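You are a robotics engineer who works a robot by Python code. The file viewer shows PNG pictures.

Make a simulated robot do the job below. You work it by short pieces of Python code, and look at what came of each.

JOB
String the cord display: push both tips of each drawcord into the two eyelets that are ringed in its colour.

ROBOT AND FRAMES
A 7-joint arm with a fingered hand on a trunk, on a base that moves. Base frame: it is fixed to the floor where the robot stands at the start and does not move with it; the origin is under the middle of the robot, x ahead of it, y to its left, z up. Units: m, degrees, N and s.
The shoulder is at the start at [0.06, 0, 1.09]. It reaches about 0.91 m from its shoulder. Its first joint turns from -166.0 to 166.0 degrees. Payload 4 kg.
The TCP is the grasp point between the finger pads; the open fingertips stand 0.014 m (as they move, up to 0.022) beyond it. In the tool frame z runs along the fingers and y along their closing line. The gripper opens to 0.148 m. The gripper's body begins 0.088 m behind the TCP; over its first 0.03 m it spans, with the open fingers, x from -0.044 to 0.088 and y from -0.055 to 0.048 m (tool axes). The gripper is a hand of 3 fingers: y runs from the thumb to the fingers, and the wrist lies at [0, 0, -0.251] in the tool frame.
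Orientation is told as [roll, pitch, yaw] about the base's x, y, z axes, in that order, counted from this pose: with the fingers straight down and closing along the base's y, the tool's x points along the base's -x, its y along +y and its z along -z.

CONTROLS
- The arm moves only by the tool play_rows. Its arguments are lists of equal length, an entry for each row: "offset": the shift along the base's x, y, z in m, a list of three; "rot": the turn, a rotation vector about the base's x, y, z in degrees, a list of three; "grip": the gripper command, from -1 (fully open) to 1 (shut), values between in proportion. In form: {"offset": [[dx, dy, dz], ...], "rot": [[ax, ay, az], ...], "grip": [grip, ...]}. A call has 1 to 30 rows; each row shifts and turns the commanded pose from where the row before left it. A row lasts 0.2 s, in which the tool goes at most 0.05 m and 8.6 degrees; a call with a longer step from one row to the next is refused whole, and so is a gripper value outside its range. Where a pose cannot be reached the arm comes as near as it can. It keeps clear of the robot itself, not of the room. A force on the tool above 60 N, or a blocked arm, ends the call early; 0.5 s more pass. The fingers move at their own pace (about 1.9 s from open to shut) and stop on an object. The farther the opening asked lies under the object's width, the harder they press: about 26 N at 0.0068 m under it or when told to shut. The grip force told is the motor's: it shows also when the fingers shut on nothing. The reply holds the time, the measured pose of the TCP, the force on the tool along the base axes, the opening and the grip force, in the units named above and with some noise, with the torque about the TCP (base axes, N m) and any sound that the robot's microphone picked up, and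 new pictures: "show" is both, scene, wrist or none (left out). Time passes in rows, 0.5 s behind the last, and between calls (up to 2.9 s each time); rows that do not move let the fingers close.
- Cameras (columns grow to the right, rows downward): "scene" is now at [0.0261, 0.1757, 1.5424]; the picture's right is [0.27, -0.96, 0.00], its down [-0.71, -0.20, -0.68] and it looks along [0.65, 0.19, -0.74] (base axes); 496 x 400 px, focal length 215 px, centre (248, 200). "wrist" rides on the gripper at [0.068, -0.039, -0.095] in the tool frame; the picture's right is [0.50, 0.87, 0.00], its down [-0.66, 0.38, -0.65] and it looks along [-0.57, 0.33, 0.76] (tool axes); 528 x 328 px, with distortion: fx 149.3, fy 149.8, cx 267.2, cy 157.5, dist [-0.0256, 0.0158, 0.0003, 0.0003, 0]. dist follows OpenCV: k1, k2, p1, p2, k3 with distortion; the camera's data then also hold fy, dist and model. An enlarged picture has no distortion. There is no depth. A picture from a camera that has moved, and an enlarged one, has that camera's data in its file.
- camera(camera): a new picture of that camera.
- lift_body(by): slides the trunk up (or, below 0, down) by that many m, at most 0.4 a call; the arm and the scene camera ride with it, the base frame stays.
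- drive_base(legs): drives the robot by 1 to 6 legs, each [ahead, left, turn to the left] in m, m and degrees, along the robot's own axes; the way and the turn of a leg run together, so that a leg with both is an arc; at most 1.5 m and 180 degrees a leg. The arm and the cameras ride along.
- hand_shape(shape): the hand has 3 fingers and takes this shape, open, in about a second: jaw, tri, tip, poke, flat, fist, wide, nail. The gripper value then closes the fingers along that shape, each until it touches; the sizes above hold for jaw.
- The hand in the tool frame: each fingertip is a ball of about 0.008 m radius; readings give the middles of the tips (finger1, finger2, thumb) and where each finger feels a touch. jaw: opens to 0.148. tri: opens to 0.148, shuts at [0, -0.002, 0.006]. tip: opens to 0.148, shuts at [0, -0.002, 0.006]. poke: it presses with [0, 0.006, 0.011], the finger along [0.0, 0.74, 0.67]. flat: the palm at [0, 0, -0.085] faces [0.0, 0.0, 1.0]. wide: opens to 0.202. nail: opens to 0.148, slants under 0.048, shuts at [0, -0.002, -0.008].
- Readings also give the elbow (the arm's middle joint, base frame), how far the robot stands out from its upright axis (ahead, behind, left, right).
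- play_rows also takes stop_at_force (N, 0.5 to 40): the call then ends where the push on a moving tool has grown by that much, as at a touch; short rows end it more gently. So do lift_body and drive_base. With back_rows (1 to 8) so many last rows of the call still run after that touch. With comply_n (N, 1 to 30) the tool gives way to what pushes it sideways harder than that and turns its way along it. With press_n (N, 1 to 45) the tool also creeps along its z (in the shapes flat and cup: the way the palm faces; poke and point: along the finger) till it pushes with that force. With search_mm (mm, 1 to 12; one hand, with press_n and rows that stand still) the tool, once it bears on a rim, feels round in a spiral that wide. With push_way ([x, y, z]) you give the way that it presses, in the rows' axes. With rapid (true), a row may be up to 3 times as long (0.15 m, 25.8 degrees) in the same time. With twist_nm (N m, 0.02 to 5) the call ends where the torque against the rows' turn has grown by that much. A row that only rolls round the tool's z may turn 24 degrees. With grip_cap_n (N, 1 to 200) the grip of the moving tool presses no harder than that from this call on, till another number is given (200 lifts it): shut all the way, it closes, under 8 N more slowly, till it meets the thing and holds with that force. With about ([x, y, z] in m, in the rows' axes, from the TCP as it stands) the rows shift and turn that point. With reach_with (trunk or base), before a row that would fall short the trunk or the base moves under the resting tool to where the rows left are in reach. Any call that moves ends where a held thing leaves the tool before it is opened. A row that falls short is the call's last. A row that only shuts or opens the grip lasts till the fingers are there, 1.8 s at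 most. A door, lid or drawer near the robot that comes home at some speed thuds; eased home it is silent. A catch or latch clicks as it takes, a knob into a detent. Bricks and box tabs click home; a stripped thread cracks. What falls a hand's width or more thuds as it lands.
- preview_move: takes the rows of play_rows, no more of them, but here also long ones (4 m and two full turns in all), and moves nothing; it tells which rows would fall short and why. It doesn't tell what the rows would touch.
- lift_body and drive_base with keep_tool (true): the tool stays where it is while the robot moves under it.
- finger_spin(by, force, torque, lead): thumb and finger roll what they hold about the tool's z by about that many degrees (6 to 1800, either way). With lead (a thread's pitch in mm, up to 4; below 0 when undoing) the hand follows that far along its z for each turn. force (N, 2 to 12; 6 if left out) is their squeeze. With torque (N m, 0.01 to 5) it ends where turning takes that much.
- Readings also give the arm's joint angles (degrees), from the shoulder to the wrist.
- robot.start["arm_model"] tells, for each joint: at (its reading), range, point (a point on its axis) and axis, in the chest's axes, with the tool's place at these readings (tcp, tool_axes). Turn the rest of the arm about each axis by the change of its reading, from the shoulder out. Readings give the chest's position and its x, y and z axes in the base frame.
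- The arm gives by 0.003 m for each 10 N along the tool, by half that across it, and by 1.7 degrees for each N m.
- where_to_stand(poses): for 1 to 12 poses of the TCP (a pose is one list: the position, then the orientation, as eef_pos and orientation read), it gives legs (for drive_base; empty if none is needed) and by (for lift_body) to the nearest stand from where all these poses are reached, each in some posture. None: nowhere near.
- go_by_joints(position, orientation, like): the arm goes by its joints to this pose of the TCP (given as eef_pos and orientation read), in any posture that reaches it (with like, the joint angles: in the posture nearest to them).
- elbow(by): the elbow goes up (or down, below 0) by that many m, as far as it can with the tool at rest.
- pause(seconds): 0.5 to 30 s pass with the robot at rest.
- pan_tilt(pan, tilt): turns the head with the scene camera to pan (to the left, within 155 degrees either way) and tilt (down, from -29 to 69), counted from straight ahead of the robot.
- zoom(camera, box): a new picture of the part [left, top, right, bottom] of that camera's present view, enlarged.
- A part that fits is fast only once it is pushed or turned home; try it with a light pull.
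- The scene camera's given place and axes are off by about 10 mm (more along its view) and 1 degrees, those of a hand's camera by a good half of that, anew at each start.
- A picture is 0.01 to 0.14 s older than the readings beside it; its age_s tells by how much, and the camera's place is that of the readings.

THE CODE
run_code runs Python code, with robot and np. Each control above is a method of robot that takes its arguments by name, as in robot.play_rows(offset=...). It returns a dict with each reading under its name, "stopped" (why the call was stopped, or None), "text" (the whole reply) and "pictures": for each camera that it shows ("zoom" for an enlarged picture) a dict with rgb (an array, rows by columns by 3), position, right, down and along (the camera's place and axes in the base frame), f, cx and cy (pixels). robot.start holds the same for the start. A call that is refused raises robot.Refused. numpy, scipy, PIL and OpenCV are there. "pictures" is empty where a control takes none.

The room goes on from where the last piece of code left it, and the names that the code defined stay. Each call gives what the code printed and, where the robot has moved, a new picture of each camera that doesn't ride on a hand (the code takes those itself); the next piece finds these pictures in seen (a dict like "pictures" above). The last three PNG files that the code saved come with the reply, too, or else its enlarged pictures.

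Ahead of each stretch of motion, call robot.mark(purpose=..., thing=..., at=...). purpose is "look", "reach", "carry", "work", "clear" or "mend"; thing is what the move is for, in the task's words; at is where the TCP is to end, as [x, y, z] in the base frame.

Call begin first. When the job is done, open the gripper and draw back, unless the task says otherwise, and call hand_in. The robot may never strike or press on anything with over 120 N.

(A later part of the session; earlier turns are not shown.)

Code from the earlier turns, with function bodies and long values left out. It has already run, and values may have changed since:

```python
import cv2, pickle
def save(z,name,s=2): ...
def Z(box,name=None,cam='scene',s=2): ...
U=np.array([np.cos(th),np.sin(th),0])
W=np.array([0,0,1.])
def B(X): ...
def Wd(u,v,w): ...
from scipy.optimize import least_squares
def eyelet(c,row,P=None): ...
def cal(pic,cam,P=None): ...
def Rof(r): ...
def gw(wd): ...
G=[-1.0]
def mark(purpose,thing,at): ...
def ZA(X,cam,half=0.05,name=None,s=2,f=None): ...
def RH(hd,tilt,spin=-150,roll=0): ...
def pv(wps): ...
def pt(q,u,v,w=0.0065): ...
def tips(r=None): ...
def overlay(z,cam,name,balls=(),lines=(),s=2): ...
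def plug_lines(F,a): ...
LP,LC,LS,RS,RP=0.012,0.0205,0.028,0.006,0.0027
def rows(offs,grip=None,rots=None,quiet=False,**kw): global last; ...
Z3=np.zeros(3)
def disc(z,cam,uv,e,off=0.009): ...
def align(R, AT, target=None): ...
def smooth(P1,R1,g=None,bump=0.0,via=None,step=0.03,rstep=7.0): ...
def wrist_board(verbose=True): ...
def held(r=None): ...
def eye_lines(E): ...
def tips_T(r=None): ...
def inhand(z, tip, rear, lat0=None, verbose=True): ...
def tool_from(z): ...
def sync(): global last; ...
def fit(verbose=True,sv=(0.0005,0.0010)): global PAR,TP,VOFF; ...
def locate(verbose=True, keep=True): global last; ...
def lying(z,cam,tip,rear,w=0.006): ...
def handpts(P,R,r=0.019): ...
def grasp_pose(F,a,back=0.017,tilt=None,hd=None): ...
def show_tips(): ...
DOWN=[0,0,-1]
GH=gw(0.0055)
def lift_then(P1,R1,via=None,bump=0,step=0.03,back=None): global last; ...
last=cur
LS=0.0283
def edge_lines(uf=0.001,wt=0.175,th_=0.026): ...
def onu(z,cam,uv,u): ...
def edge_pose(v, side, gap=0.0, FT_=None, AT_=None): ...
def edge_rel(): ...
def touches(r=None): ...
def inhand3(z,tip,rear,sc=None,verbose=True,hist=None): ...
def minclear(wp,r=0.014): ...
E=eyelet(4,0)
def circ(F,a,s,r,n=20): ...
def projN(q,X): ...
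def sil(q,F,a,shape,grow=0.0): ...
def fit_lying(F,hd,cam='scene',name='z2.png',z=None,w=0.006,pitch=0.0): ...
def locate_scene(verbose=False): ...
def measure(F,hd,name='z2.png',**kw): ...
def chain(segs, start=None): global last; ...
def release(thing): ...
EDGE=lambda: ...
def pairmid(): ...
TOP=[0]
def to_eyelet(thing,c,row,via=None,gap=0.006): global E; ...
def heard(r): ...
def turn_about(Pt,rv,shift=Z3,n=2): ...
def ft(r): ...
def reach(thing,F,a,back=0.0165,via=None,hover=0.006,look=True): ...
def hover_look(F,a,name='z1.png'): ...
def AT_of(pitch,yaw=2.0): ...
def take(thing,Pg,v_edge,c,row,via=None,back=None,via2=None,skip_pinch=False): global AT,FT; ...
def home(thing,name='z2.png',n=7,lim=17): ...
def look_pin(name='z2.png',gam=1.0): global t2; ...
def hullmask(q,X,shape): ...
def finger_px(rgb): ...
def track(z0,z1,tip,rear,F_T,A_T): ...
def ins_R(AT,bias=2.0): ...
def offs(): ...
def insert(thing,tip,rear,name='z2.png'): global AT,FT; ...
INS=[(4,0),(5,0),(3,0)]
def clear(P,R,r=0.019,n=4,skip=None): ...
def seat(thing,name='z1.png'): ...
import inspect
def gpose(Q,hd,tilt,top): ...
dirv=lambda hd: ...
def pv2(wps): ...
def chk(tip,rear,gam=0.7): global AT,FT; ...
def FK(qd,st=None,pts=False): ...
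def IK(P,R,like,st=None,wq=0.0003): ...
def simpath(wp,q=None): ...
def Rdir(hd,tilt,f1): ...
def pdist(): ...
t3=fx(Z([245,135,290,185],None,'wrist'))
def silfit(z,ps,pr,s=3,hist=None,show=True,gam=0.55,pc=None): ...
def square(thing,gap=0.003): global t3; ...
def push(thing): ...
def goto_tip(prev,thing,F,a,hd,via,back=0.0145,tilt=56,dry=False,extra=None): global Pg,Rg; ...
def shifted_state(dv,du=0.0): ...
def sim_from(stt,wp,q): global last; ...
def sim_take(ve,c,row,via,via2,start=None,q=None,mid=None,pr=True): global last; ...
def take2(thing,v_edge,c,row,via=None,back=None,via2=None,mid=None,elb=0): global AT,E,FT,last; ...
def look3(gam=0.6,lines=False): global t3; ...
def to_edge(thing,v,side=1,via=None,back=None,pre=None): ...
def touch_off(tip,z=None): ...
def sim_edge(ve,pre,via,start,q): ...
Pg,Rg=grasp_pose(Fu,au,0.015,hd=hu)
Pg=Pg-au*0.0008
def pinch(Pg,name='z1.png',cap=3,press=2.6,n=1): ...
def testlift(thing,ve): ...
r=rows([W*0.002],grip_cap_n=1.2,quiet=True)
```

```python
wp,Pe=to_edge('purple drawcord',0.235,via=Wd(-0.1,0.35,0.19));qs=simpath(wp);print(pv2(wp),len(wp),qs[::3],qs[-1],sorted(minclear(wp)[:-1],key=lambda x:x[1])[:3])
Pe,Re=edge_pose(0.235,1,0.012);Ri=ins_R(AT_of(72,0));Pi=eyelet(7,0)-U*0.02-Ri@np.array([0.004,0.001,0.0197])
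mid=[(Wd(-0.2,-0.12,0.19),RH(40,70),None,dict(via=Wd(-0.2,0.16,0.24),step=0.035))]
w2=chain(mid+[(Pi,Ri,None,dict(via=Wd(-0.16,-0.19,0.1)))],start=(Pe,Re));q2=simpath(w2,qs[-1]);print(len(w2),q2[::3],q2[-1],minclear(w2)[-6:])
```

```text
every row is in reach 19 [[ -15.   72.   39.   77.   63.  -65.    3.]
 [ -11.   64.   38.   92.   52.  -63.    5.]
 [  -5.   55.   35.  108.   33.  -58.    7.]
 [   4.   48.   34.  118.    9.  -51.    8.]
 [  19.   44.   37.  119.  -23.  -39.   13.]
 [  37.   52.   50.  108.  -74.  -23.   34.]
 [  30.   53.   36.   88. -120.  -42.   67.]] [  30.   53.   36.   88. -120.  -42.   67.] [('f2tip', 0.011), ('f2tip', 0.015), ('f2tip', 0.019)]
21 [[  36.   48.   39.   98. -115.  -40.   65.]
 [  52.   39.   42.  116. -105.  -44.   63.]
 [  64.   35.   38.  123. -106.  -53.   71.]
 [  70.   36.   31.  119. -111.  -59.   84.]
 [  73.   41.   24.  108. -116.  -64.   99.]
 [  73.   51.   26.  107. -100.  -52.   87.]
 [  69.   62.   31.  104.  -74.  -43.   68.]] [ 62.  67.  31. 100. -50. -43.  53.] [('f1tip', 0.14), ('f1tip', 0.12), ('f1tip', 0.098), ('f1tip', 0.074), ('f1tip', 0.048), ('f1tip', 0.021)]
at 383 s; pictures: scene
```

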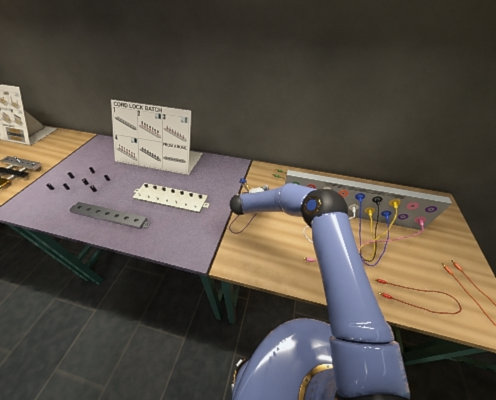

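```python
print(take2('purple drawcord',0.235,7,0,via=Wd(-0.1,0.34,0.225),via2=Wd(-0.16,-0.19,0.1),mid=mid))
zs=Z([215,160,465,330],None);save(zs,'z3.png',2)
```

```text
at edge 387.3 [31.3, 53.0, 38.2, 88.2, -122.6, -41.0, 69.7] None 2.5
edge lat,up -0.0031 0.0168 dist 0.0212
touch lat,up 0.0015 0.0113 F 5.4
pressed lat,up 0.0006 -0.0025 F [-3.6, -2.2, 1.8] None
seated [True, True, True] 5.9 None
at eyelet 396.5 [64.4, 67.9, 34.6, 100.8, -49.9, -41.1, 49.7] None 5.2
ok
at 397 s; pictures: scene, z1.png, z2.png, z3.png
```

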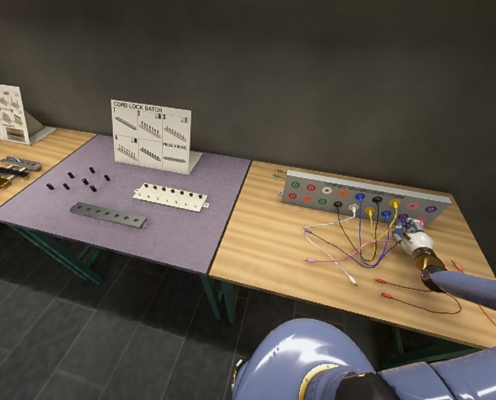

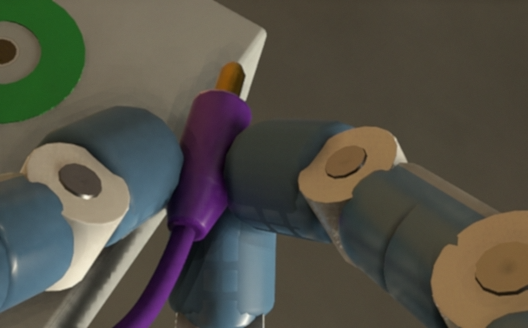

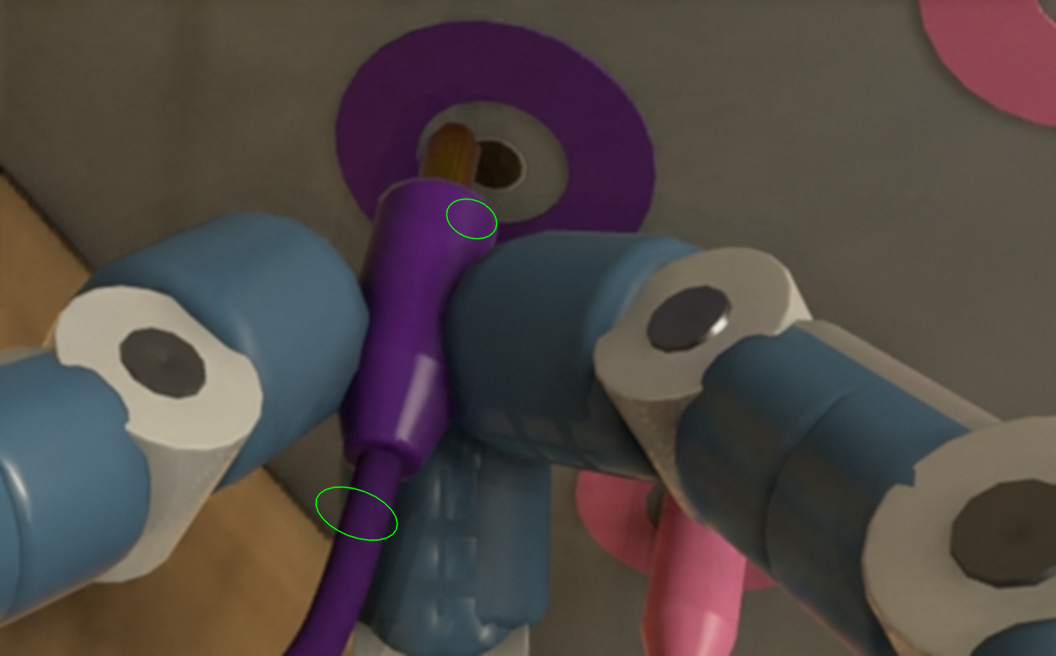

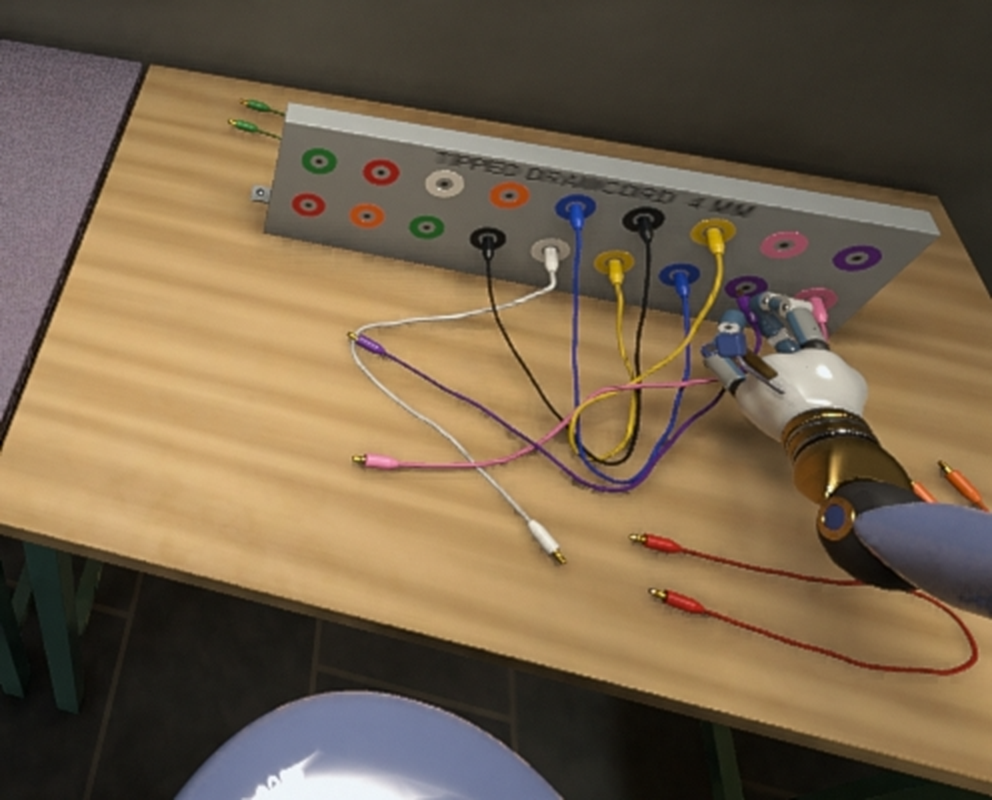

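```python
chk((452,148),(383,458));print(last['fingertips'],last['touch'])
```

```text
FT [ 0.0084 -0.0026  0.0234] AT [0.289 0.017 0.957] pitch 74.9 yaw 7.5 tips [[-0.018, -0.005, 0.0094], [-0.022, -0.0114, -0.0026], [-0.0195, 0.0086, -0.0082]] res [-0.  -1.4  0.4  0.7 -0.5  0.1 -0.7  0.6]
off [-5.1  8.3  1.1] hd 7.4 pitch 0.2
hand at home {'f1tip': 0.007, 'thtip': 0.01, 'f2tip': 0.013, 'f1dip': 0.018, 'f2dip-80': 0.021} el 12.7 palm h 0.084
[[0.0087, 0.006, 0.0044], [-0.0055, 0.0058, 0.0045], [-0.0001, -0.0144, 0.0058]] [[0.0072, 0.0011, 0.0061], [-0.0005, 0.0009, 0.005], [0.0013, -0.0087, 0.0044]]
at 397 s; pictures: z2.png
```

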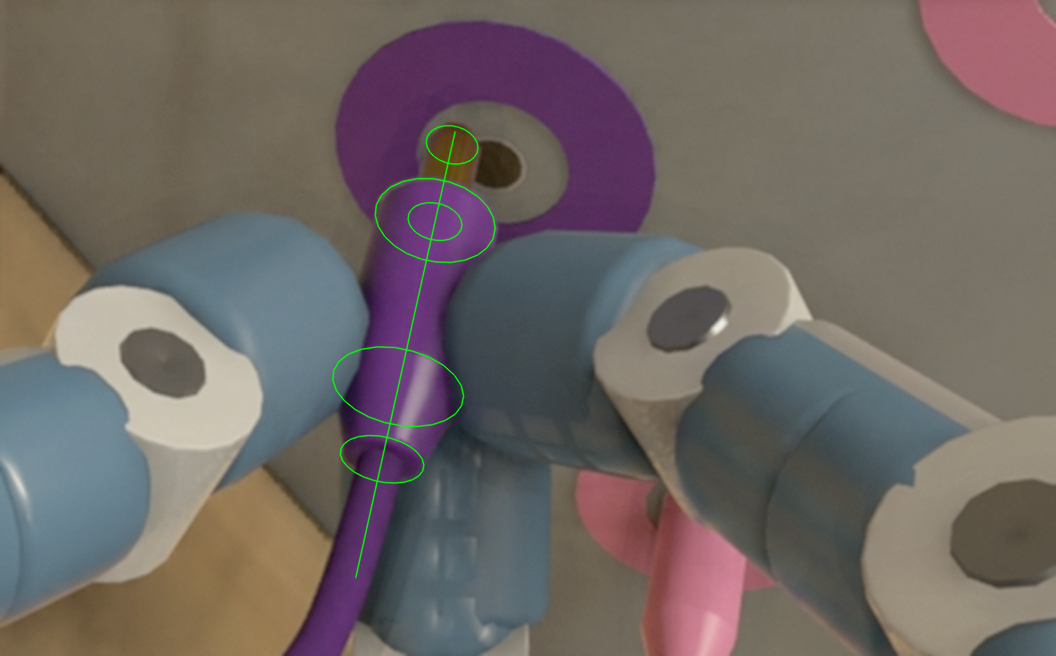

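```python
src=inspect.getsource(insert).replace("F,a=held();d=E-(F+LP*a);gap","F,a=held();d=E-W*0.0005-(F+LP*a);gap");exec(src)
src=inspect.getsource(push).replace("d=E-(F+LP*a);gap","d=E-W*0.0005-(F+LP*a);gap");exec(src)
print(insert('purple drawcord',(452,148),(383,458)))
```

```text
FT [ 0.0084 -0.0026  0.0234] AT [0.289 0.017 0.957] pitch 74.9 yaw 7.5 tips [[-0.018, -0.005, 0.0094], [-0.022, -0.0114, -0.0026], [-0.0195, 0.0086, -0.0082]] res [-0.  -1.4  0.4  0.7 -0.5  0.1 -0.7  0.6]
off [-5.1  8.3  1.1] hd 7.4 pitch 0.2
tracked [[450, 148], [383, 458]]
off [-4.  -0.8 -0.4] hd 0.3 pitch 1.9
stage1 (array([-3. , -0.4,  1.5]), array([-0.04, -0.06,  0.  ])) False off [ 8.4  0.1 -0.8] hd 0.1 pitch 2.1
home (array([-13.5,   0.2,   2.2]), array([ 0.  , -0.09,  0.03])) ['heard: snap'] False gf 16.0
pull 1.4 [] None
virtual depth 0.0145
True
at 403 s; pictures: scene, z1.png, z2.png
```

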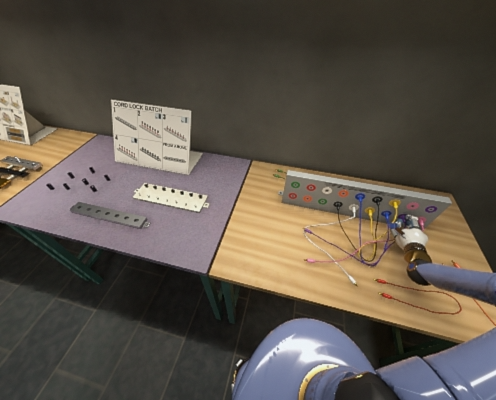

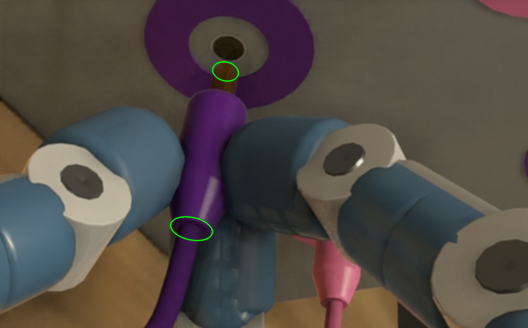

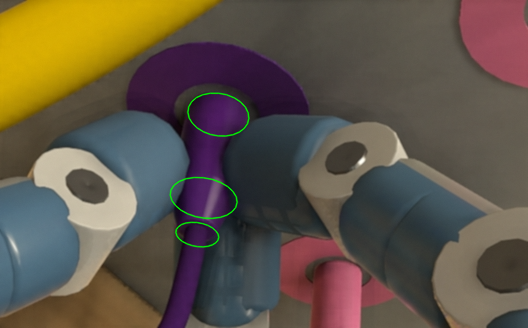

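```python
INS.append((7,0))
zs=Z([285,210,375,290],None);save(zs,'z3.png',2)
```

```text
at 403 s; pictures: z3.png
```

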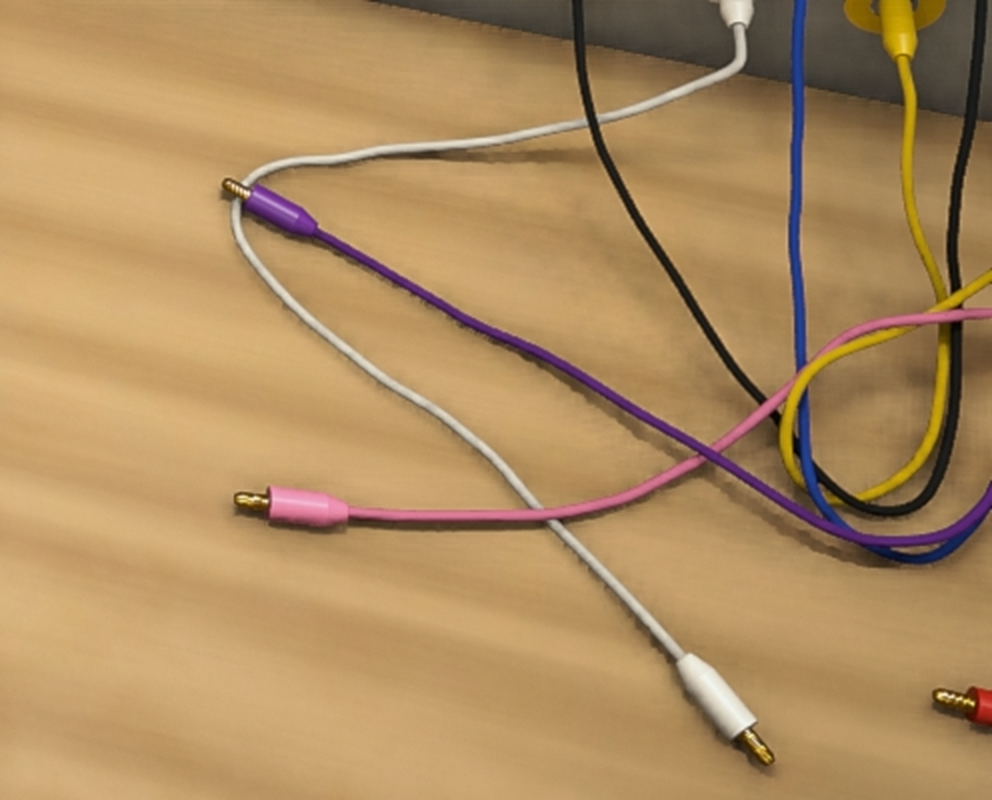

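```python
Fu,au,hu=lying(zs,'scene',(229,185),(316,232))
Fu,au,hu=measure(Fu,hu)
q=cal(zs,'scene');lf=np.cross(W,au)
def rel(pxs,F,a,w=0.002): return [np.round([(pt(q,*p,w)-F)@a*1000,(pt(q,*p,w)-F)@np.cross(W,a)*1000]).tolist() for p in pxs]
print(rel([(236,225),(245,252),(262,278),(290,303),(330,340),(380,380)],Fu,au));print(rel([(262,172),(290,162),(330,160),(380,151),(440,145)],Fu,au,0.003))
```

```text
F [-0.1206  0.1745  0.006 ] hd 68.6 len 0.038
lying [-0.12    0.1746  0.006 ] hd 70.2
[[-0.0, 13.0], [-8.0, 23.0], [-19.0, 30.0], [-33.0, 35.0], [-52.0, 41.0], [-74.0, 47.0]]
[[2.0, -16.0], [-6.0, -27.0], [-19.0, -37.0], [-34.0, -53.0], [-54.0, -70.0]]
at 403 s; pictures: z2.png
```

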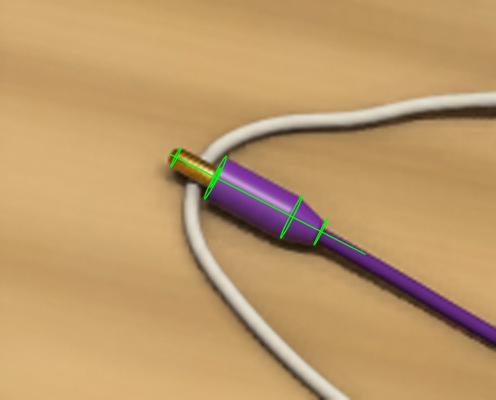

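```python
Fu_=Fu-lf*0.0015
ex=[(Wd(-0.14,0.11,0.15),RH(50,68),None,dict(via=Wd(-0.15,-0.15,0.23),step=0.04))]
goto_tip('purple drawcord','purple drawcord',Fu_,au,hu,None,extra=ex,back=0.0138,dry=True);print(clear(Pg,Rg,n=4))
P0=np.array(last['eef_pos']);st=(P0-U*0.04+W*0.014,Rof(last));qq=simpath([(st[0],None)]+chain(ex+[(Pg,Rg,None,{})],start=st));print(qq[::3]);q=qq[-1]
mid=[(Wd(-0.14,-0.15,0.22),RH(30,72),None,dict(via=Wd(-0.13,0.06,0.26),step=0.035))]
qs=sim_take(0.11,8,1,Wd(-0.13,0.13,0.21),Wd(-0.11,-0.24,0.17),start=(Pg,Rg),q=q,mid=mid)
```

```text
every row is in reach 16 [('f1tip', 0.061), ('f1tip', 0.077), ('f2pip', 0.089)] [  38.   60.   29.  101. -126.  -39.  100.]
{'f2pip': 0.089, 'f2dip': 0.09, 'f2tip': 0.098, 'palm': 0.103}
[[  64.   65.   33.  108.  -36.  -51.   40.]
 [  76.   51.   40.  119.  -64.  -40.   59.]
 [  76.   44.   45.  124.  -83.  -38.   73.]
 [  66.   46.   45.  123.  -96.  -37.   82.]
 [  52.   53.   38.  114. -112.  -36.   90.]
 [  37.   61.   29.  100. -126.  -39.   99.]]
0.11 10 16 edge [  42.   58.   39.   79. -136.  -53.   75.] end [ 69.  63.  38.  95. -59. -34.  63.] max j6 -34.0 [('f2tip', 0.026), ('f2tip', 0.037), ('f2dip', 0.043)]
at 403 s; pictures: scene
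```

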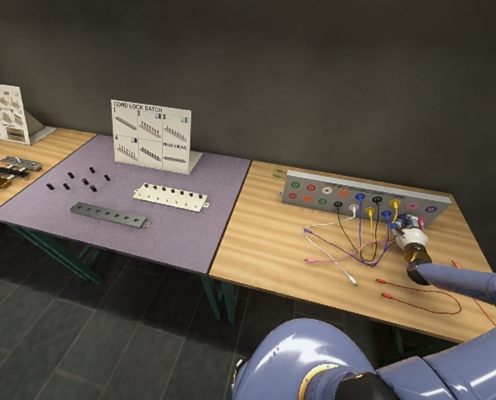

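```python
print(goto_tip('purple drawcord','purple drawcord',Fu_,au,hu,None,extra=ex,back=0.0138))
z=hover_look(Fu,au)
save(ZA(Fu,'scene',0.06),'z2.png',2)
```

```text
every row is in reach 16 [('f1tip', 0.061), ('f1tip', 0.077), ('f2pip', 0.089)] [  38.   60.   29.  101. -126.  -39.  100.]
t 408.8 B [-0.1232  0.1606  0.0253] ori [ 37.   45.9 -32.8] F [-0.4, -0.1, 0.3] T [0.01, 0.0, -0.01] w 0.021 gf 0.1 stop None
    fingertips: [[0.0165, 0.0086, 0.0054], [-0.0164, 0.0091, 0.0057], [0.0004, -0.0183, 0.006]]
    joint angles: [38.0, 60.7, 29.6, 100.8, -126.1, -39.1, 99.1]
    joints allow a turn about the tool's z of: [80.0, -300.0]
   tips [[-0.1195, 0.1747, 0.0363], [-0.1088, 0.1544, 0.0126], [-0.1388, 0.1661, 0.0131]]
True
   tips [[-0.1195, 0.1747, 0.0363], [-0.1088, 0.1544, 0.0126], [-0.1388, 0.1661, 0.0131]]
at 409 s; pictures: scene, z1.png, z2.png
```

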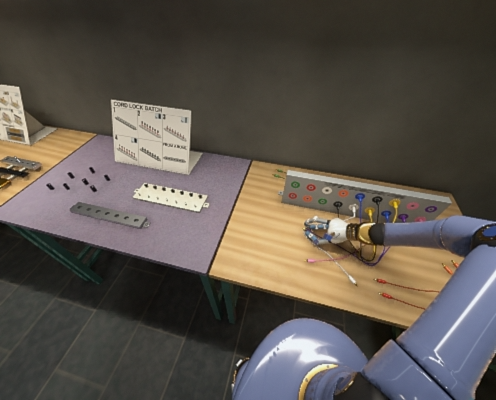

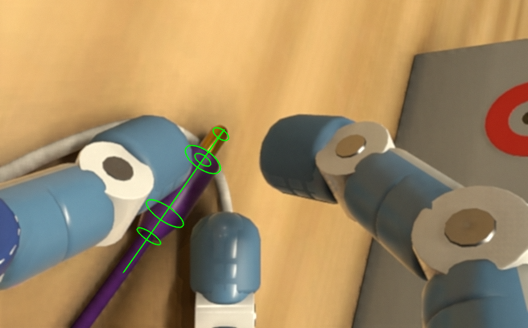

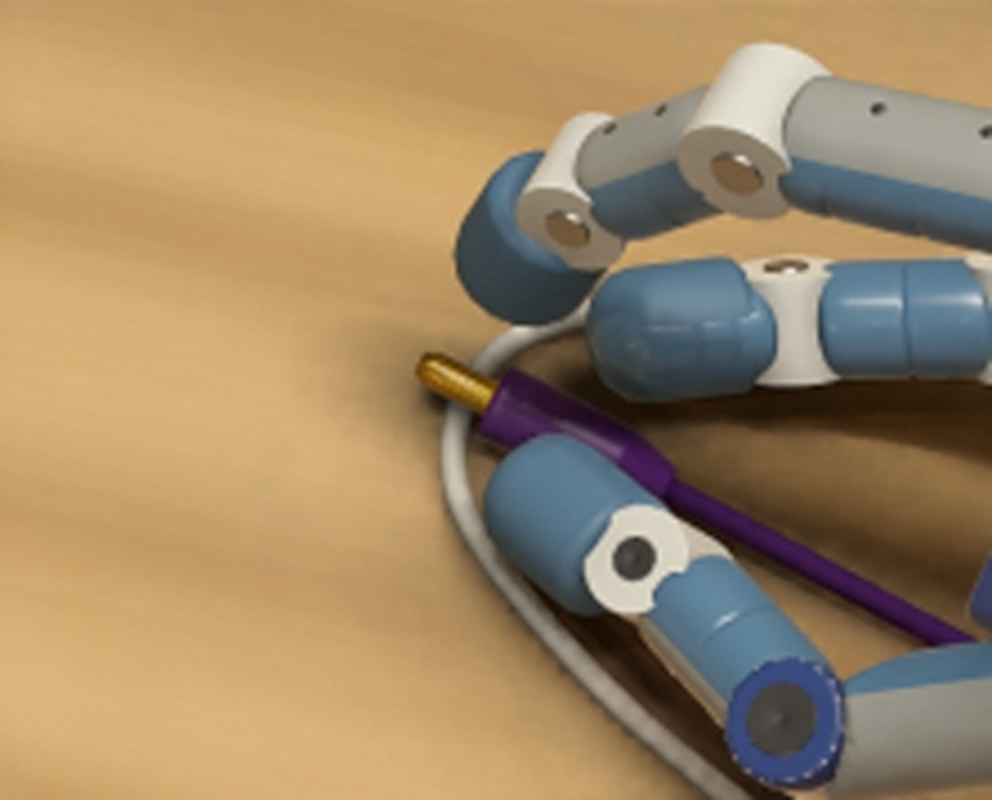

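```python
print(pinch(Pg,press=1.8))
```

```text
t 2.3 pinch dist 0.0228 h 0.0093 [True, True] top touch False gf 3.0 w 0.0095 Fz 1.1 None
   tips [[-0.1207, 0.1682, 0.0194], [-0.112, 0.1593, 0.0078], [-0.1334, 0.1669, 0.0058]]
True
at 412 s; pictures: scene, z1.png
```

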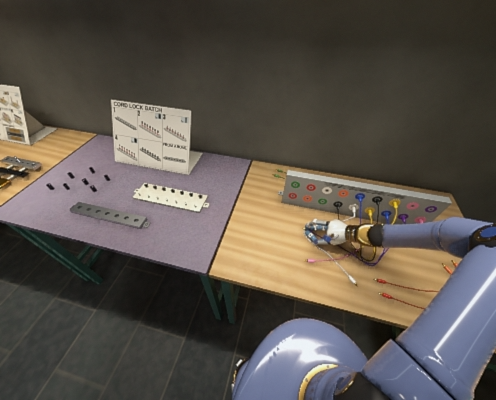

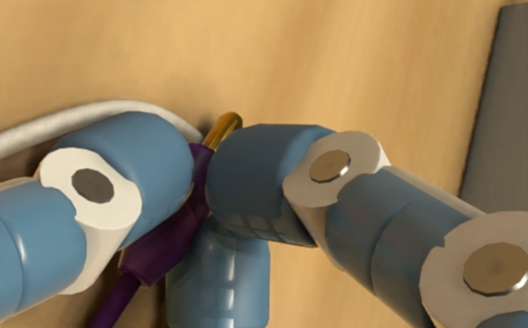

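```python
print(take2('purple drawcord',0.11,8,1,via=Wd(-0.13,0.13,0.21),via2=Wd(-0.11,-0.24,0.17),mid=mid))
zs=Z([215,160,465,330],None);save(zs,'z3.png',2)
```

```text
at edge 414.2 [42.2, 57.4, 38.2, 78.9, -135.4, -54.5, 75.0] None 2.0
edge lat,up -0.0001 0.0186 dist 0.0221
touch lat,up -0.0005 0.0093 F 3.2
pressed lat,up -0.001 -0.0019 F [-3.0, -2.5, 3.7] None
seated [True, True, True] 5.1 None
at eyelet 422.1 [70.3, 62.7, 38.5, 94.0, -66.7, -32.2, 69.2] None 5.3
ok
at 422 s; pictures: scene, z1.png, z2.png, z3.png
```

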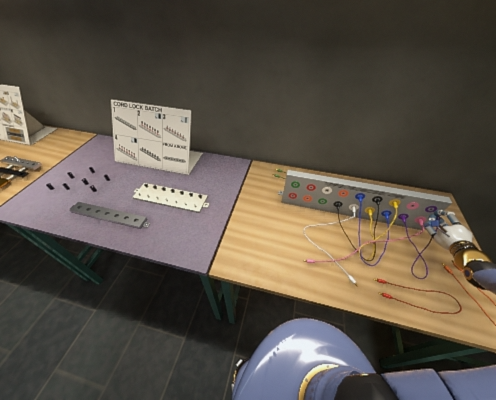

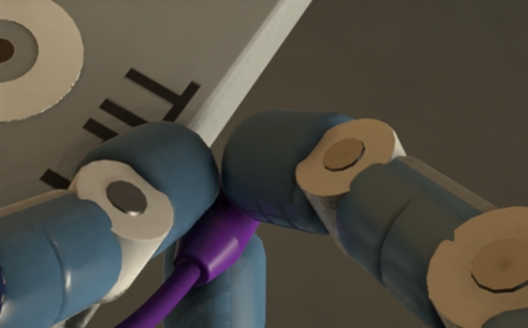

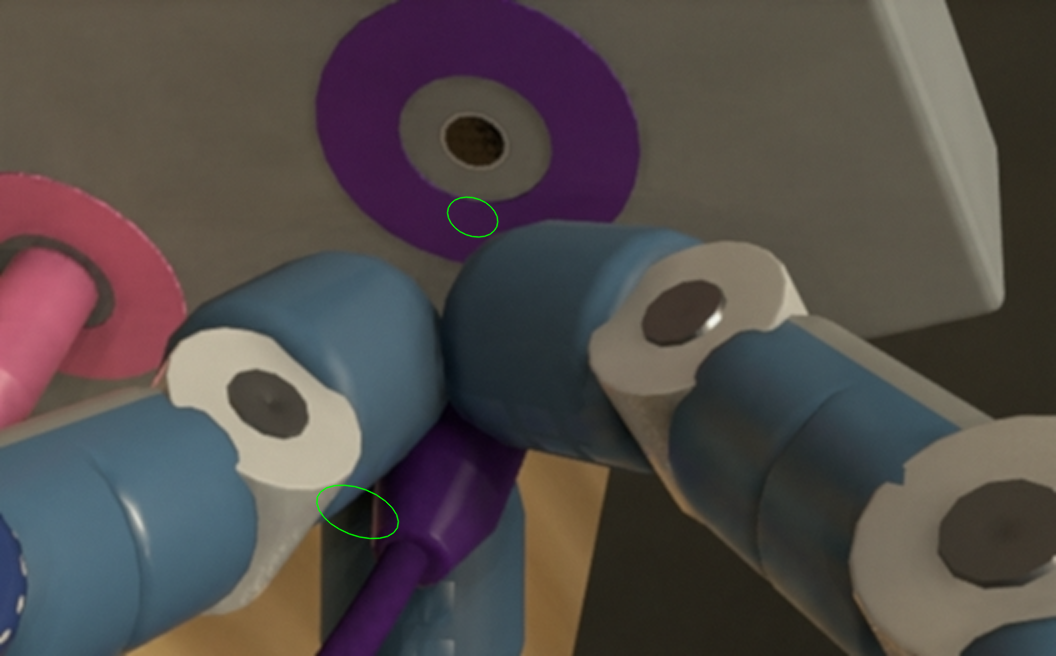

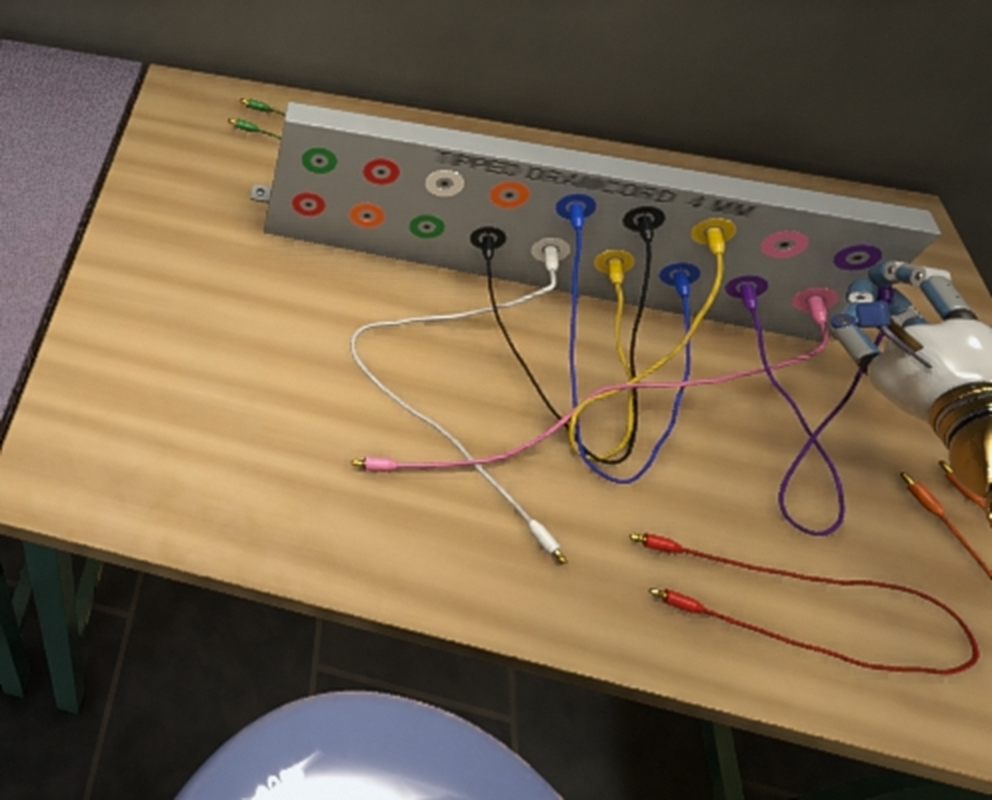

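```python
fs=locate_scene();zc=fs(ZA(E-U*0.02,'scene',0.035));z=zc.copy();z['rgb']=(255*(zc['rgb']/255.)**0.6).astype(np.uint8);save(z,'z1.png',2)
look3(0.5);print(last['fingertips'],last['touch'])
```

```text
[[0.0093, 0.0045, 0.0056], [-0.0124, 0.0078, 0.0079], [0.0007, -0.0056, 0.0063]] [[0.0044, 0.0062, 0.0064], [-0.0064, 0.0068, 0.0062], [-0.0013, -0.0001, 0.0053]]
at 422 s; pictures: z1.png, z2.png
```

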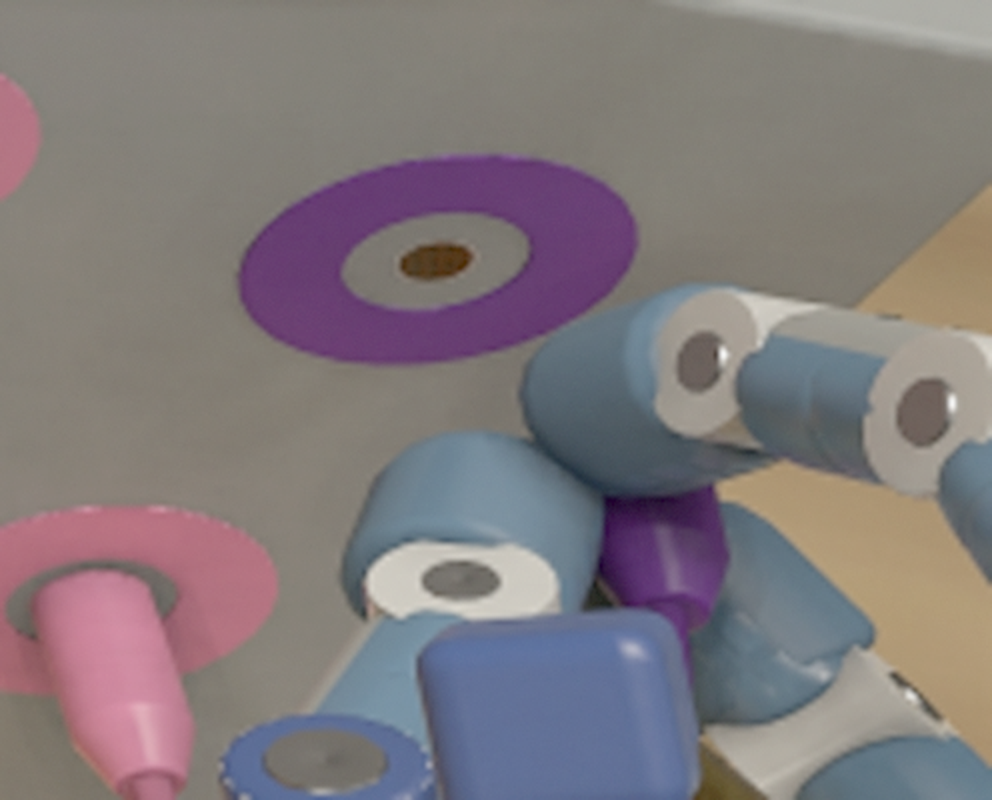

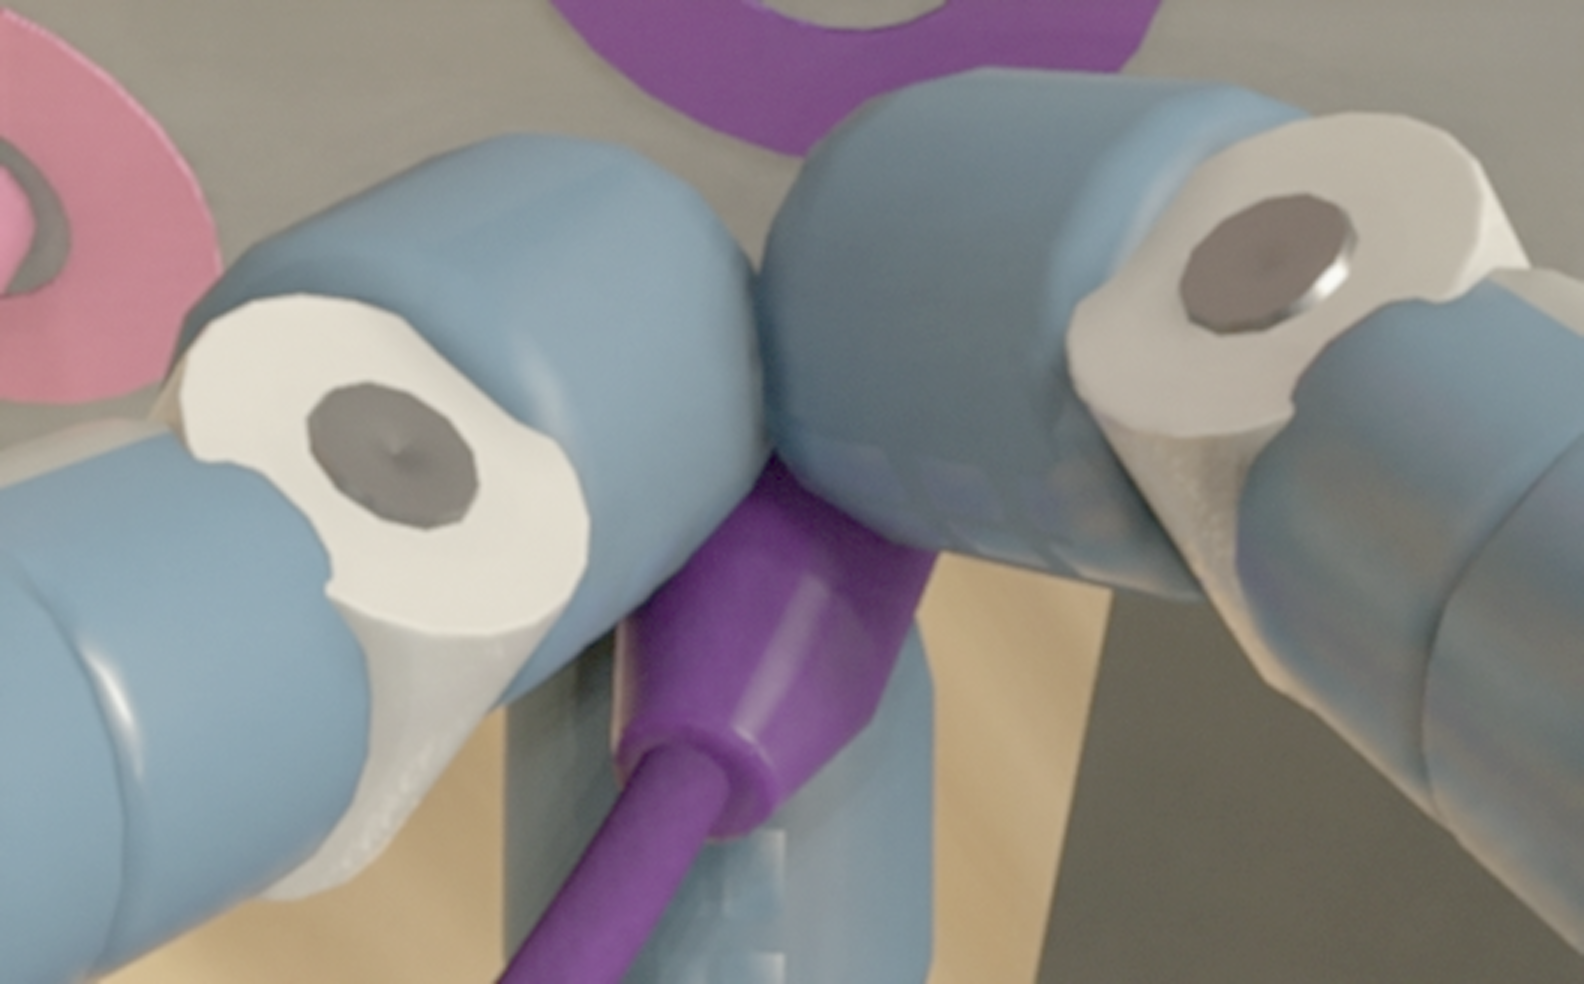

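```python
def silfit2(views,hist=None,x0=None,show=True):
    # views: (picture,cam,scale,silhouette pts,rear circle pts,shoulder circle pts,sigma m)
    Pt,Rt=tool_from(views[0][0]);hist=[last] if hist is None else hist
    T=np.mean([tips_T(h) for h in hist],0);TC=[t for h in hist for t in touches(h) if t is not None]
    geo=lambda x:(x[:3],AT_of(x[3]*1000,x[4]*1000));qs=[cal(v[0],v[1]) for v in views]
    pd=lambda poly,p:cv2.pointPolygonTest(poly,(float(p[0]),float(p[1])),True)
    def res(x):
        F_,a_=geo(x);F,a=Pt+Rt@F_,Rt@a_;out=[]
        for q,(z,cam,s,ps,pr,pc,sg) in zip(qs,views):
            c0,c1,c2=circ(F,a,0,0.0059,60),circ(F,a,-LC,0.0059,60),circ(F,a,-LS,0.0035,60);h=cv2.convexHull(projN(q,np.vstack([c0,c1,c2])).astype(np.float32))
            k=q['f']/((F-q['position'])@q['along'])*sg
            out+=[pd(h,np.array(p)/s)/k for p in ps]+[pd(projN(q,c2).astype(np.float32),np.array(p)/s)/k for p in pr]+[pd(projN(q,c1).astype(np.float32),np.array(p)/s)/k/2 for p in pc]
        dist=lambda X:np.linalg.norm(np.cross(X-F_,a_))
        out+=[(dist(t)-x[5])/0.0006 for t in T]+[(x[5]-0.012)/0.001]+[(dist(t)-0.0058)/0.0007 for t in TC]
        return out
    jac=lambda x:np.array([(np.array(res(x+d))-np.array(res(x-d)))/(2*d.sum()) for d in np.diag([5e-5]*3+[2e-4]*2+[5e-5])]).T
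    best=min((least_squares(res,[0.001,y0,0.018,0.073,y,0.012],jac=jac,x_scale=0.001) for y,y0 in((0.002,0.004),(-0.015,0.01),(-0.008,0.008))),key=lambda s_:s_.cost)
    F,a=geo(best.x);cov=np.linalg.inv(best.jac.T@best.jac)
    print('FT',F.round(4),'pitch,yaw',(best.x[3:5]*1000).round(1),'sd',(np.sqrt(np.diag(cov))*1000).round(2),'tips back',[round(float((t-F)@a),4) for t in T],'res',np.round(best.fun,1))
    if show:
        for (z,cam,s,*_),nm in zip(views,('z2.png','z1.png')):
            zz=z.copy();zz['rgb']=(255*(z['rgb']/255.)**0.55).astype(np.uint8);overlay(zz,cam,nm,lines=plug_lines(Pt+Rt@F,Rt@a),s=s)
    return F,a
vw=(t3,'wrist',3,[(622,625),(616,680),(613,745),(938,553),(916,615),(895,668),(872,720),(830,760),(780,810)],[(620,745),(648,722),(695,716),(745,740),(776,780),(772,818),(735,840)],[(818,575)],0.00015)
vs=(zc,'scene',2,[(715,490),(722,520),(730,555),(720,588),(708,615),(605,568),(632,605)],[(655,597),(690,595),(706,612)],[],0.0003)
FT,AT=silfit2([vw,vs]);print(offs());H0=last
```

```text
FT [0.0003 0.0098 0.0177] pitch,yaw [74.3 -8.3] sd [0.4  0.19 0.29 0.79 0.77 0.33] tips back [-0.0115, -0.0119, -0.0148] res [-1.4 -2.2 -1.8  1.1  0.3  0.2 -0.3  0.2  0.1  0.1  0.7 -0.8 -0.4 -0.2
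 -0.1 -1.  -0.2 -0.6 -0.8 -0.9 -0.1  1.   5.9  5.1  0.9 -0.3  1.6 -0.6
 -0.8  1.2 -0.5  0.2 -1.5  0.8]
off [-10.5 -13.5   2.4] hd -8.1 pitch 0.9
at 422 s; pictures: z2.png, z1.png
```

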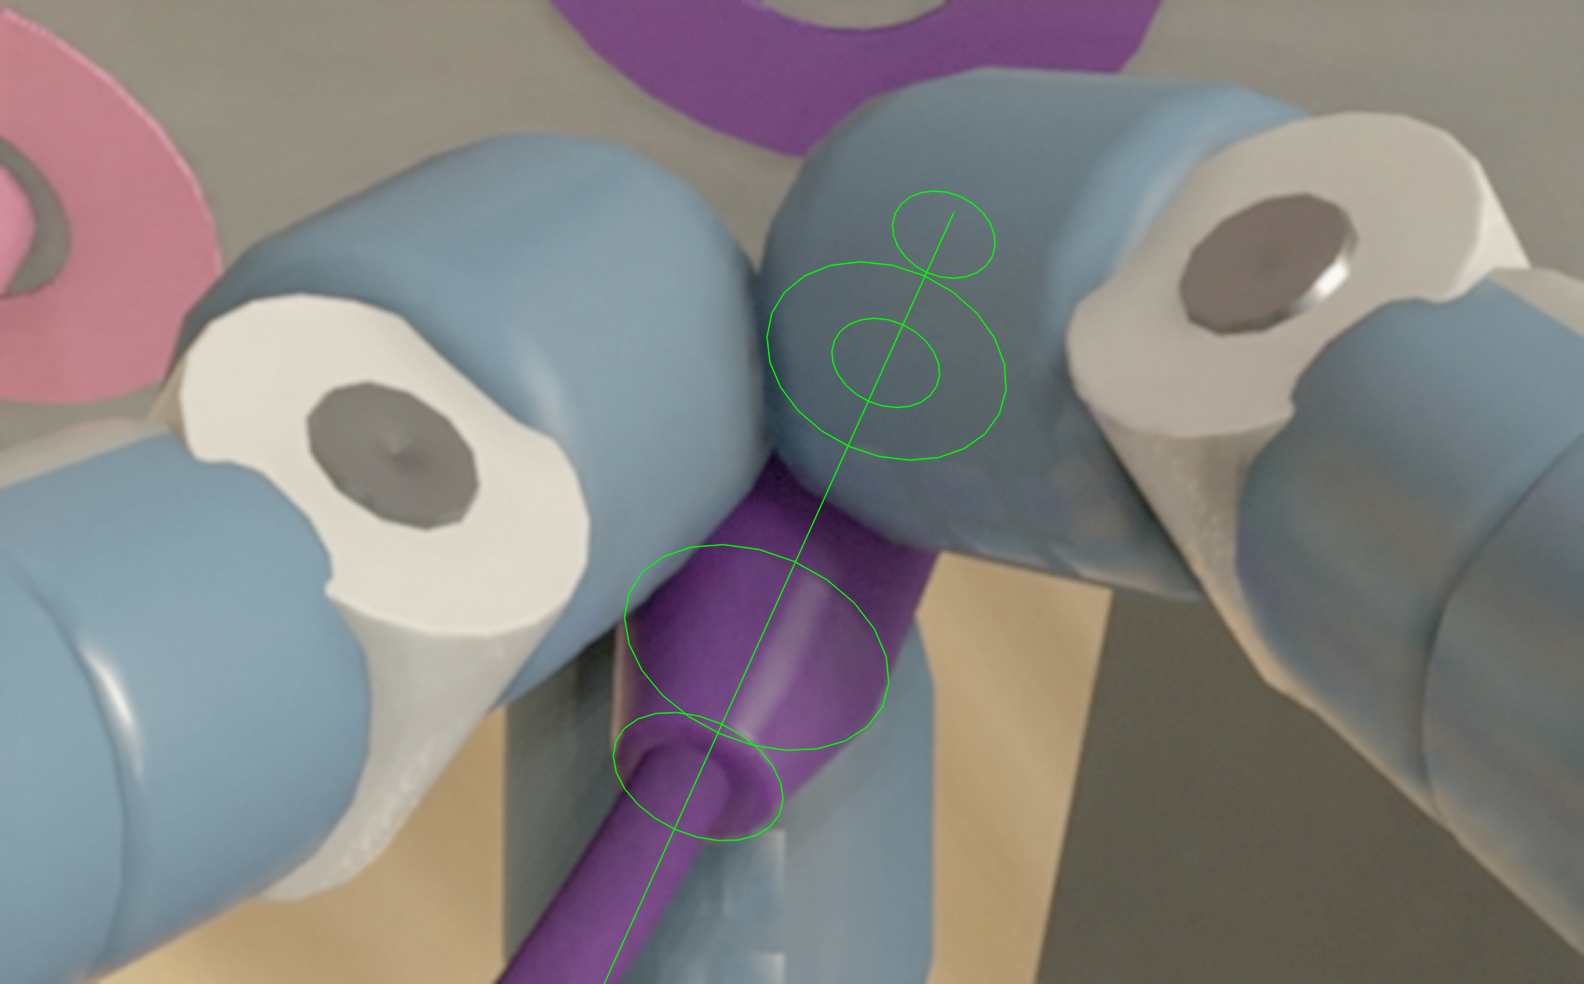

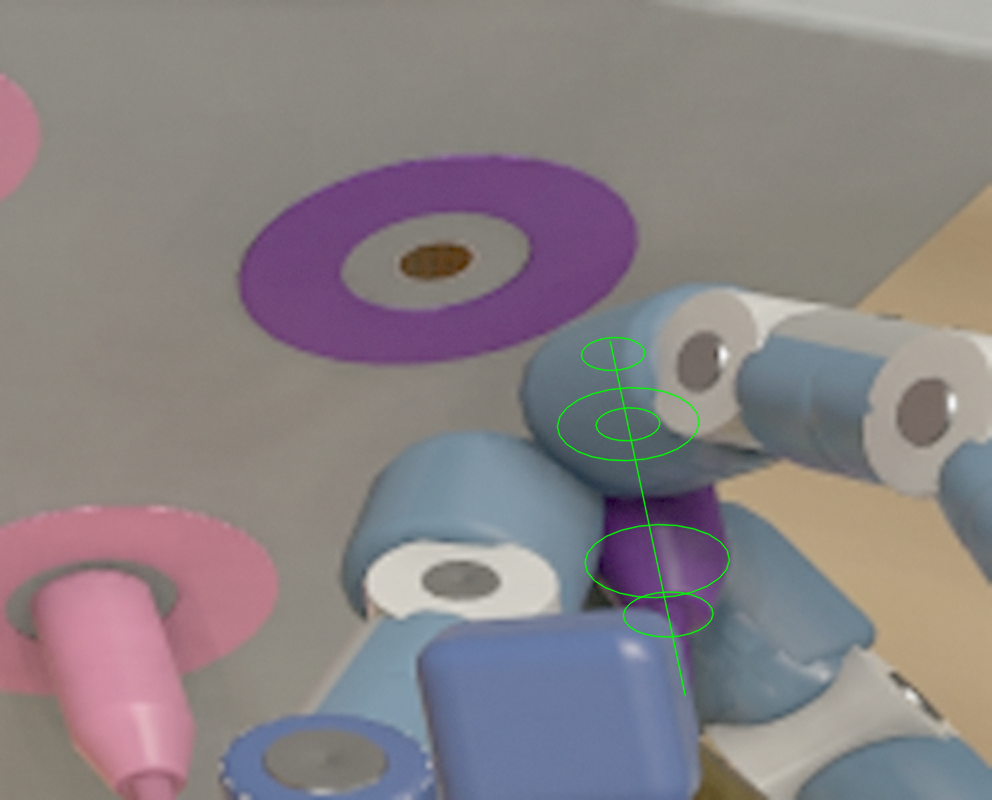

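```python
vs=(zc,'scene',2,vs[3][:5],vs[4],[],0.0003)
FT,AT=silfit2([vw,vs],show=False);print(offs())
square('purple drawcord',0.0035)
fs=locate_scene();zc=fs(ZA(E-U*0.02,'scene',0.035));z=zc.copy();z['rgb']=(255*(zc['rgb']/255.)**0.6).astype(np.uint8);overlay(z,'scene','z1.png',lines=plug_lines(*held()));print(last['fingertips'],last['touch'])
```

```text
FT [-0.0001  0.0096  0.0169] pitch,yaw [76.  -9.8] sd [0.39 0.19 0.33 0.81 0.8  0.33] tips back [-0.0111, -0.0106, -0.0141] res [ 0.1 -0.9 -0.8  0.7 -0.  -0.   0.1  0.7  0.4  0.7  1.1 -0.5 -0.2 -0.4
 -0.1  0.1 -0.4 -1.  -1.2 -1.4 -0.3  0.5  1.1 -0.5  0.9 -0.8 -0.5  1.
 -0.6 -0.  -1.2  0.6]
off [-11.5 -13.9   1.8] hd -9.6 pitch -0.8
hand at home {'f1tip': 0.001, 'f2tip': 0.003, 'thtip': 0.007, 'f1dip': 0.013, 'f2dip': 0.017}
off [-1.6  0.3  0.2] hd -0.0 pitch 1.7
[[0.0098, 0.006, 0.0061], [-0.0124, 0.0078, 0.0079], [0.0007, -0.0056, 0.0063]] [[0.0053, 0.0063, 0.0059], [-0.0069, 0.0069, 0.0059], [-0.0008, -0.0001, 0.0046]]
at 423 s; pictures: scene, z2.png, z1.png
```

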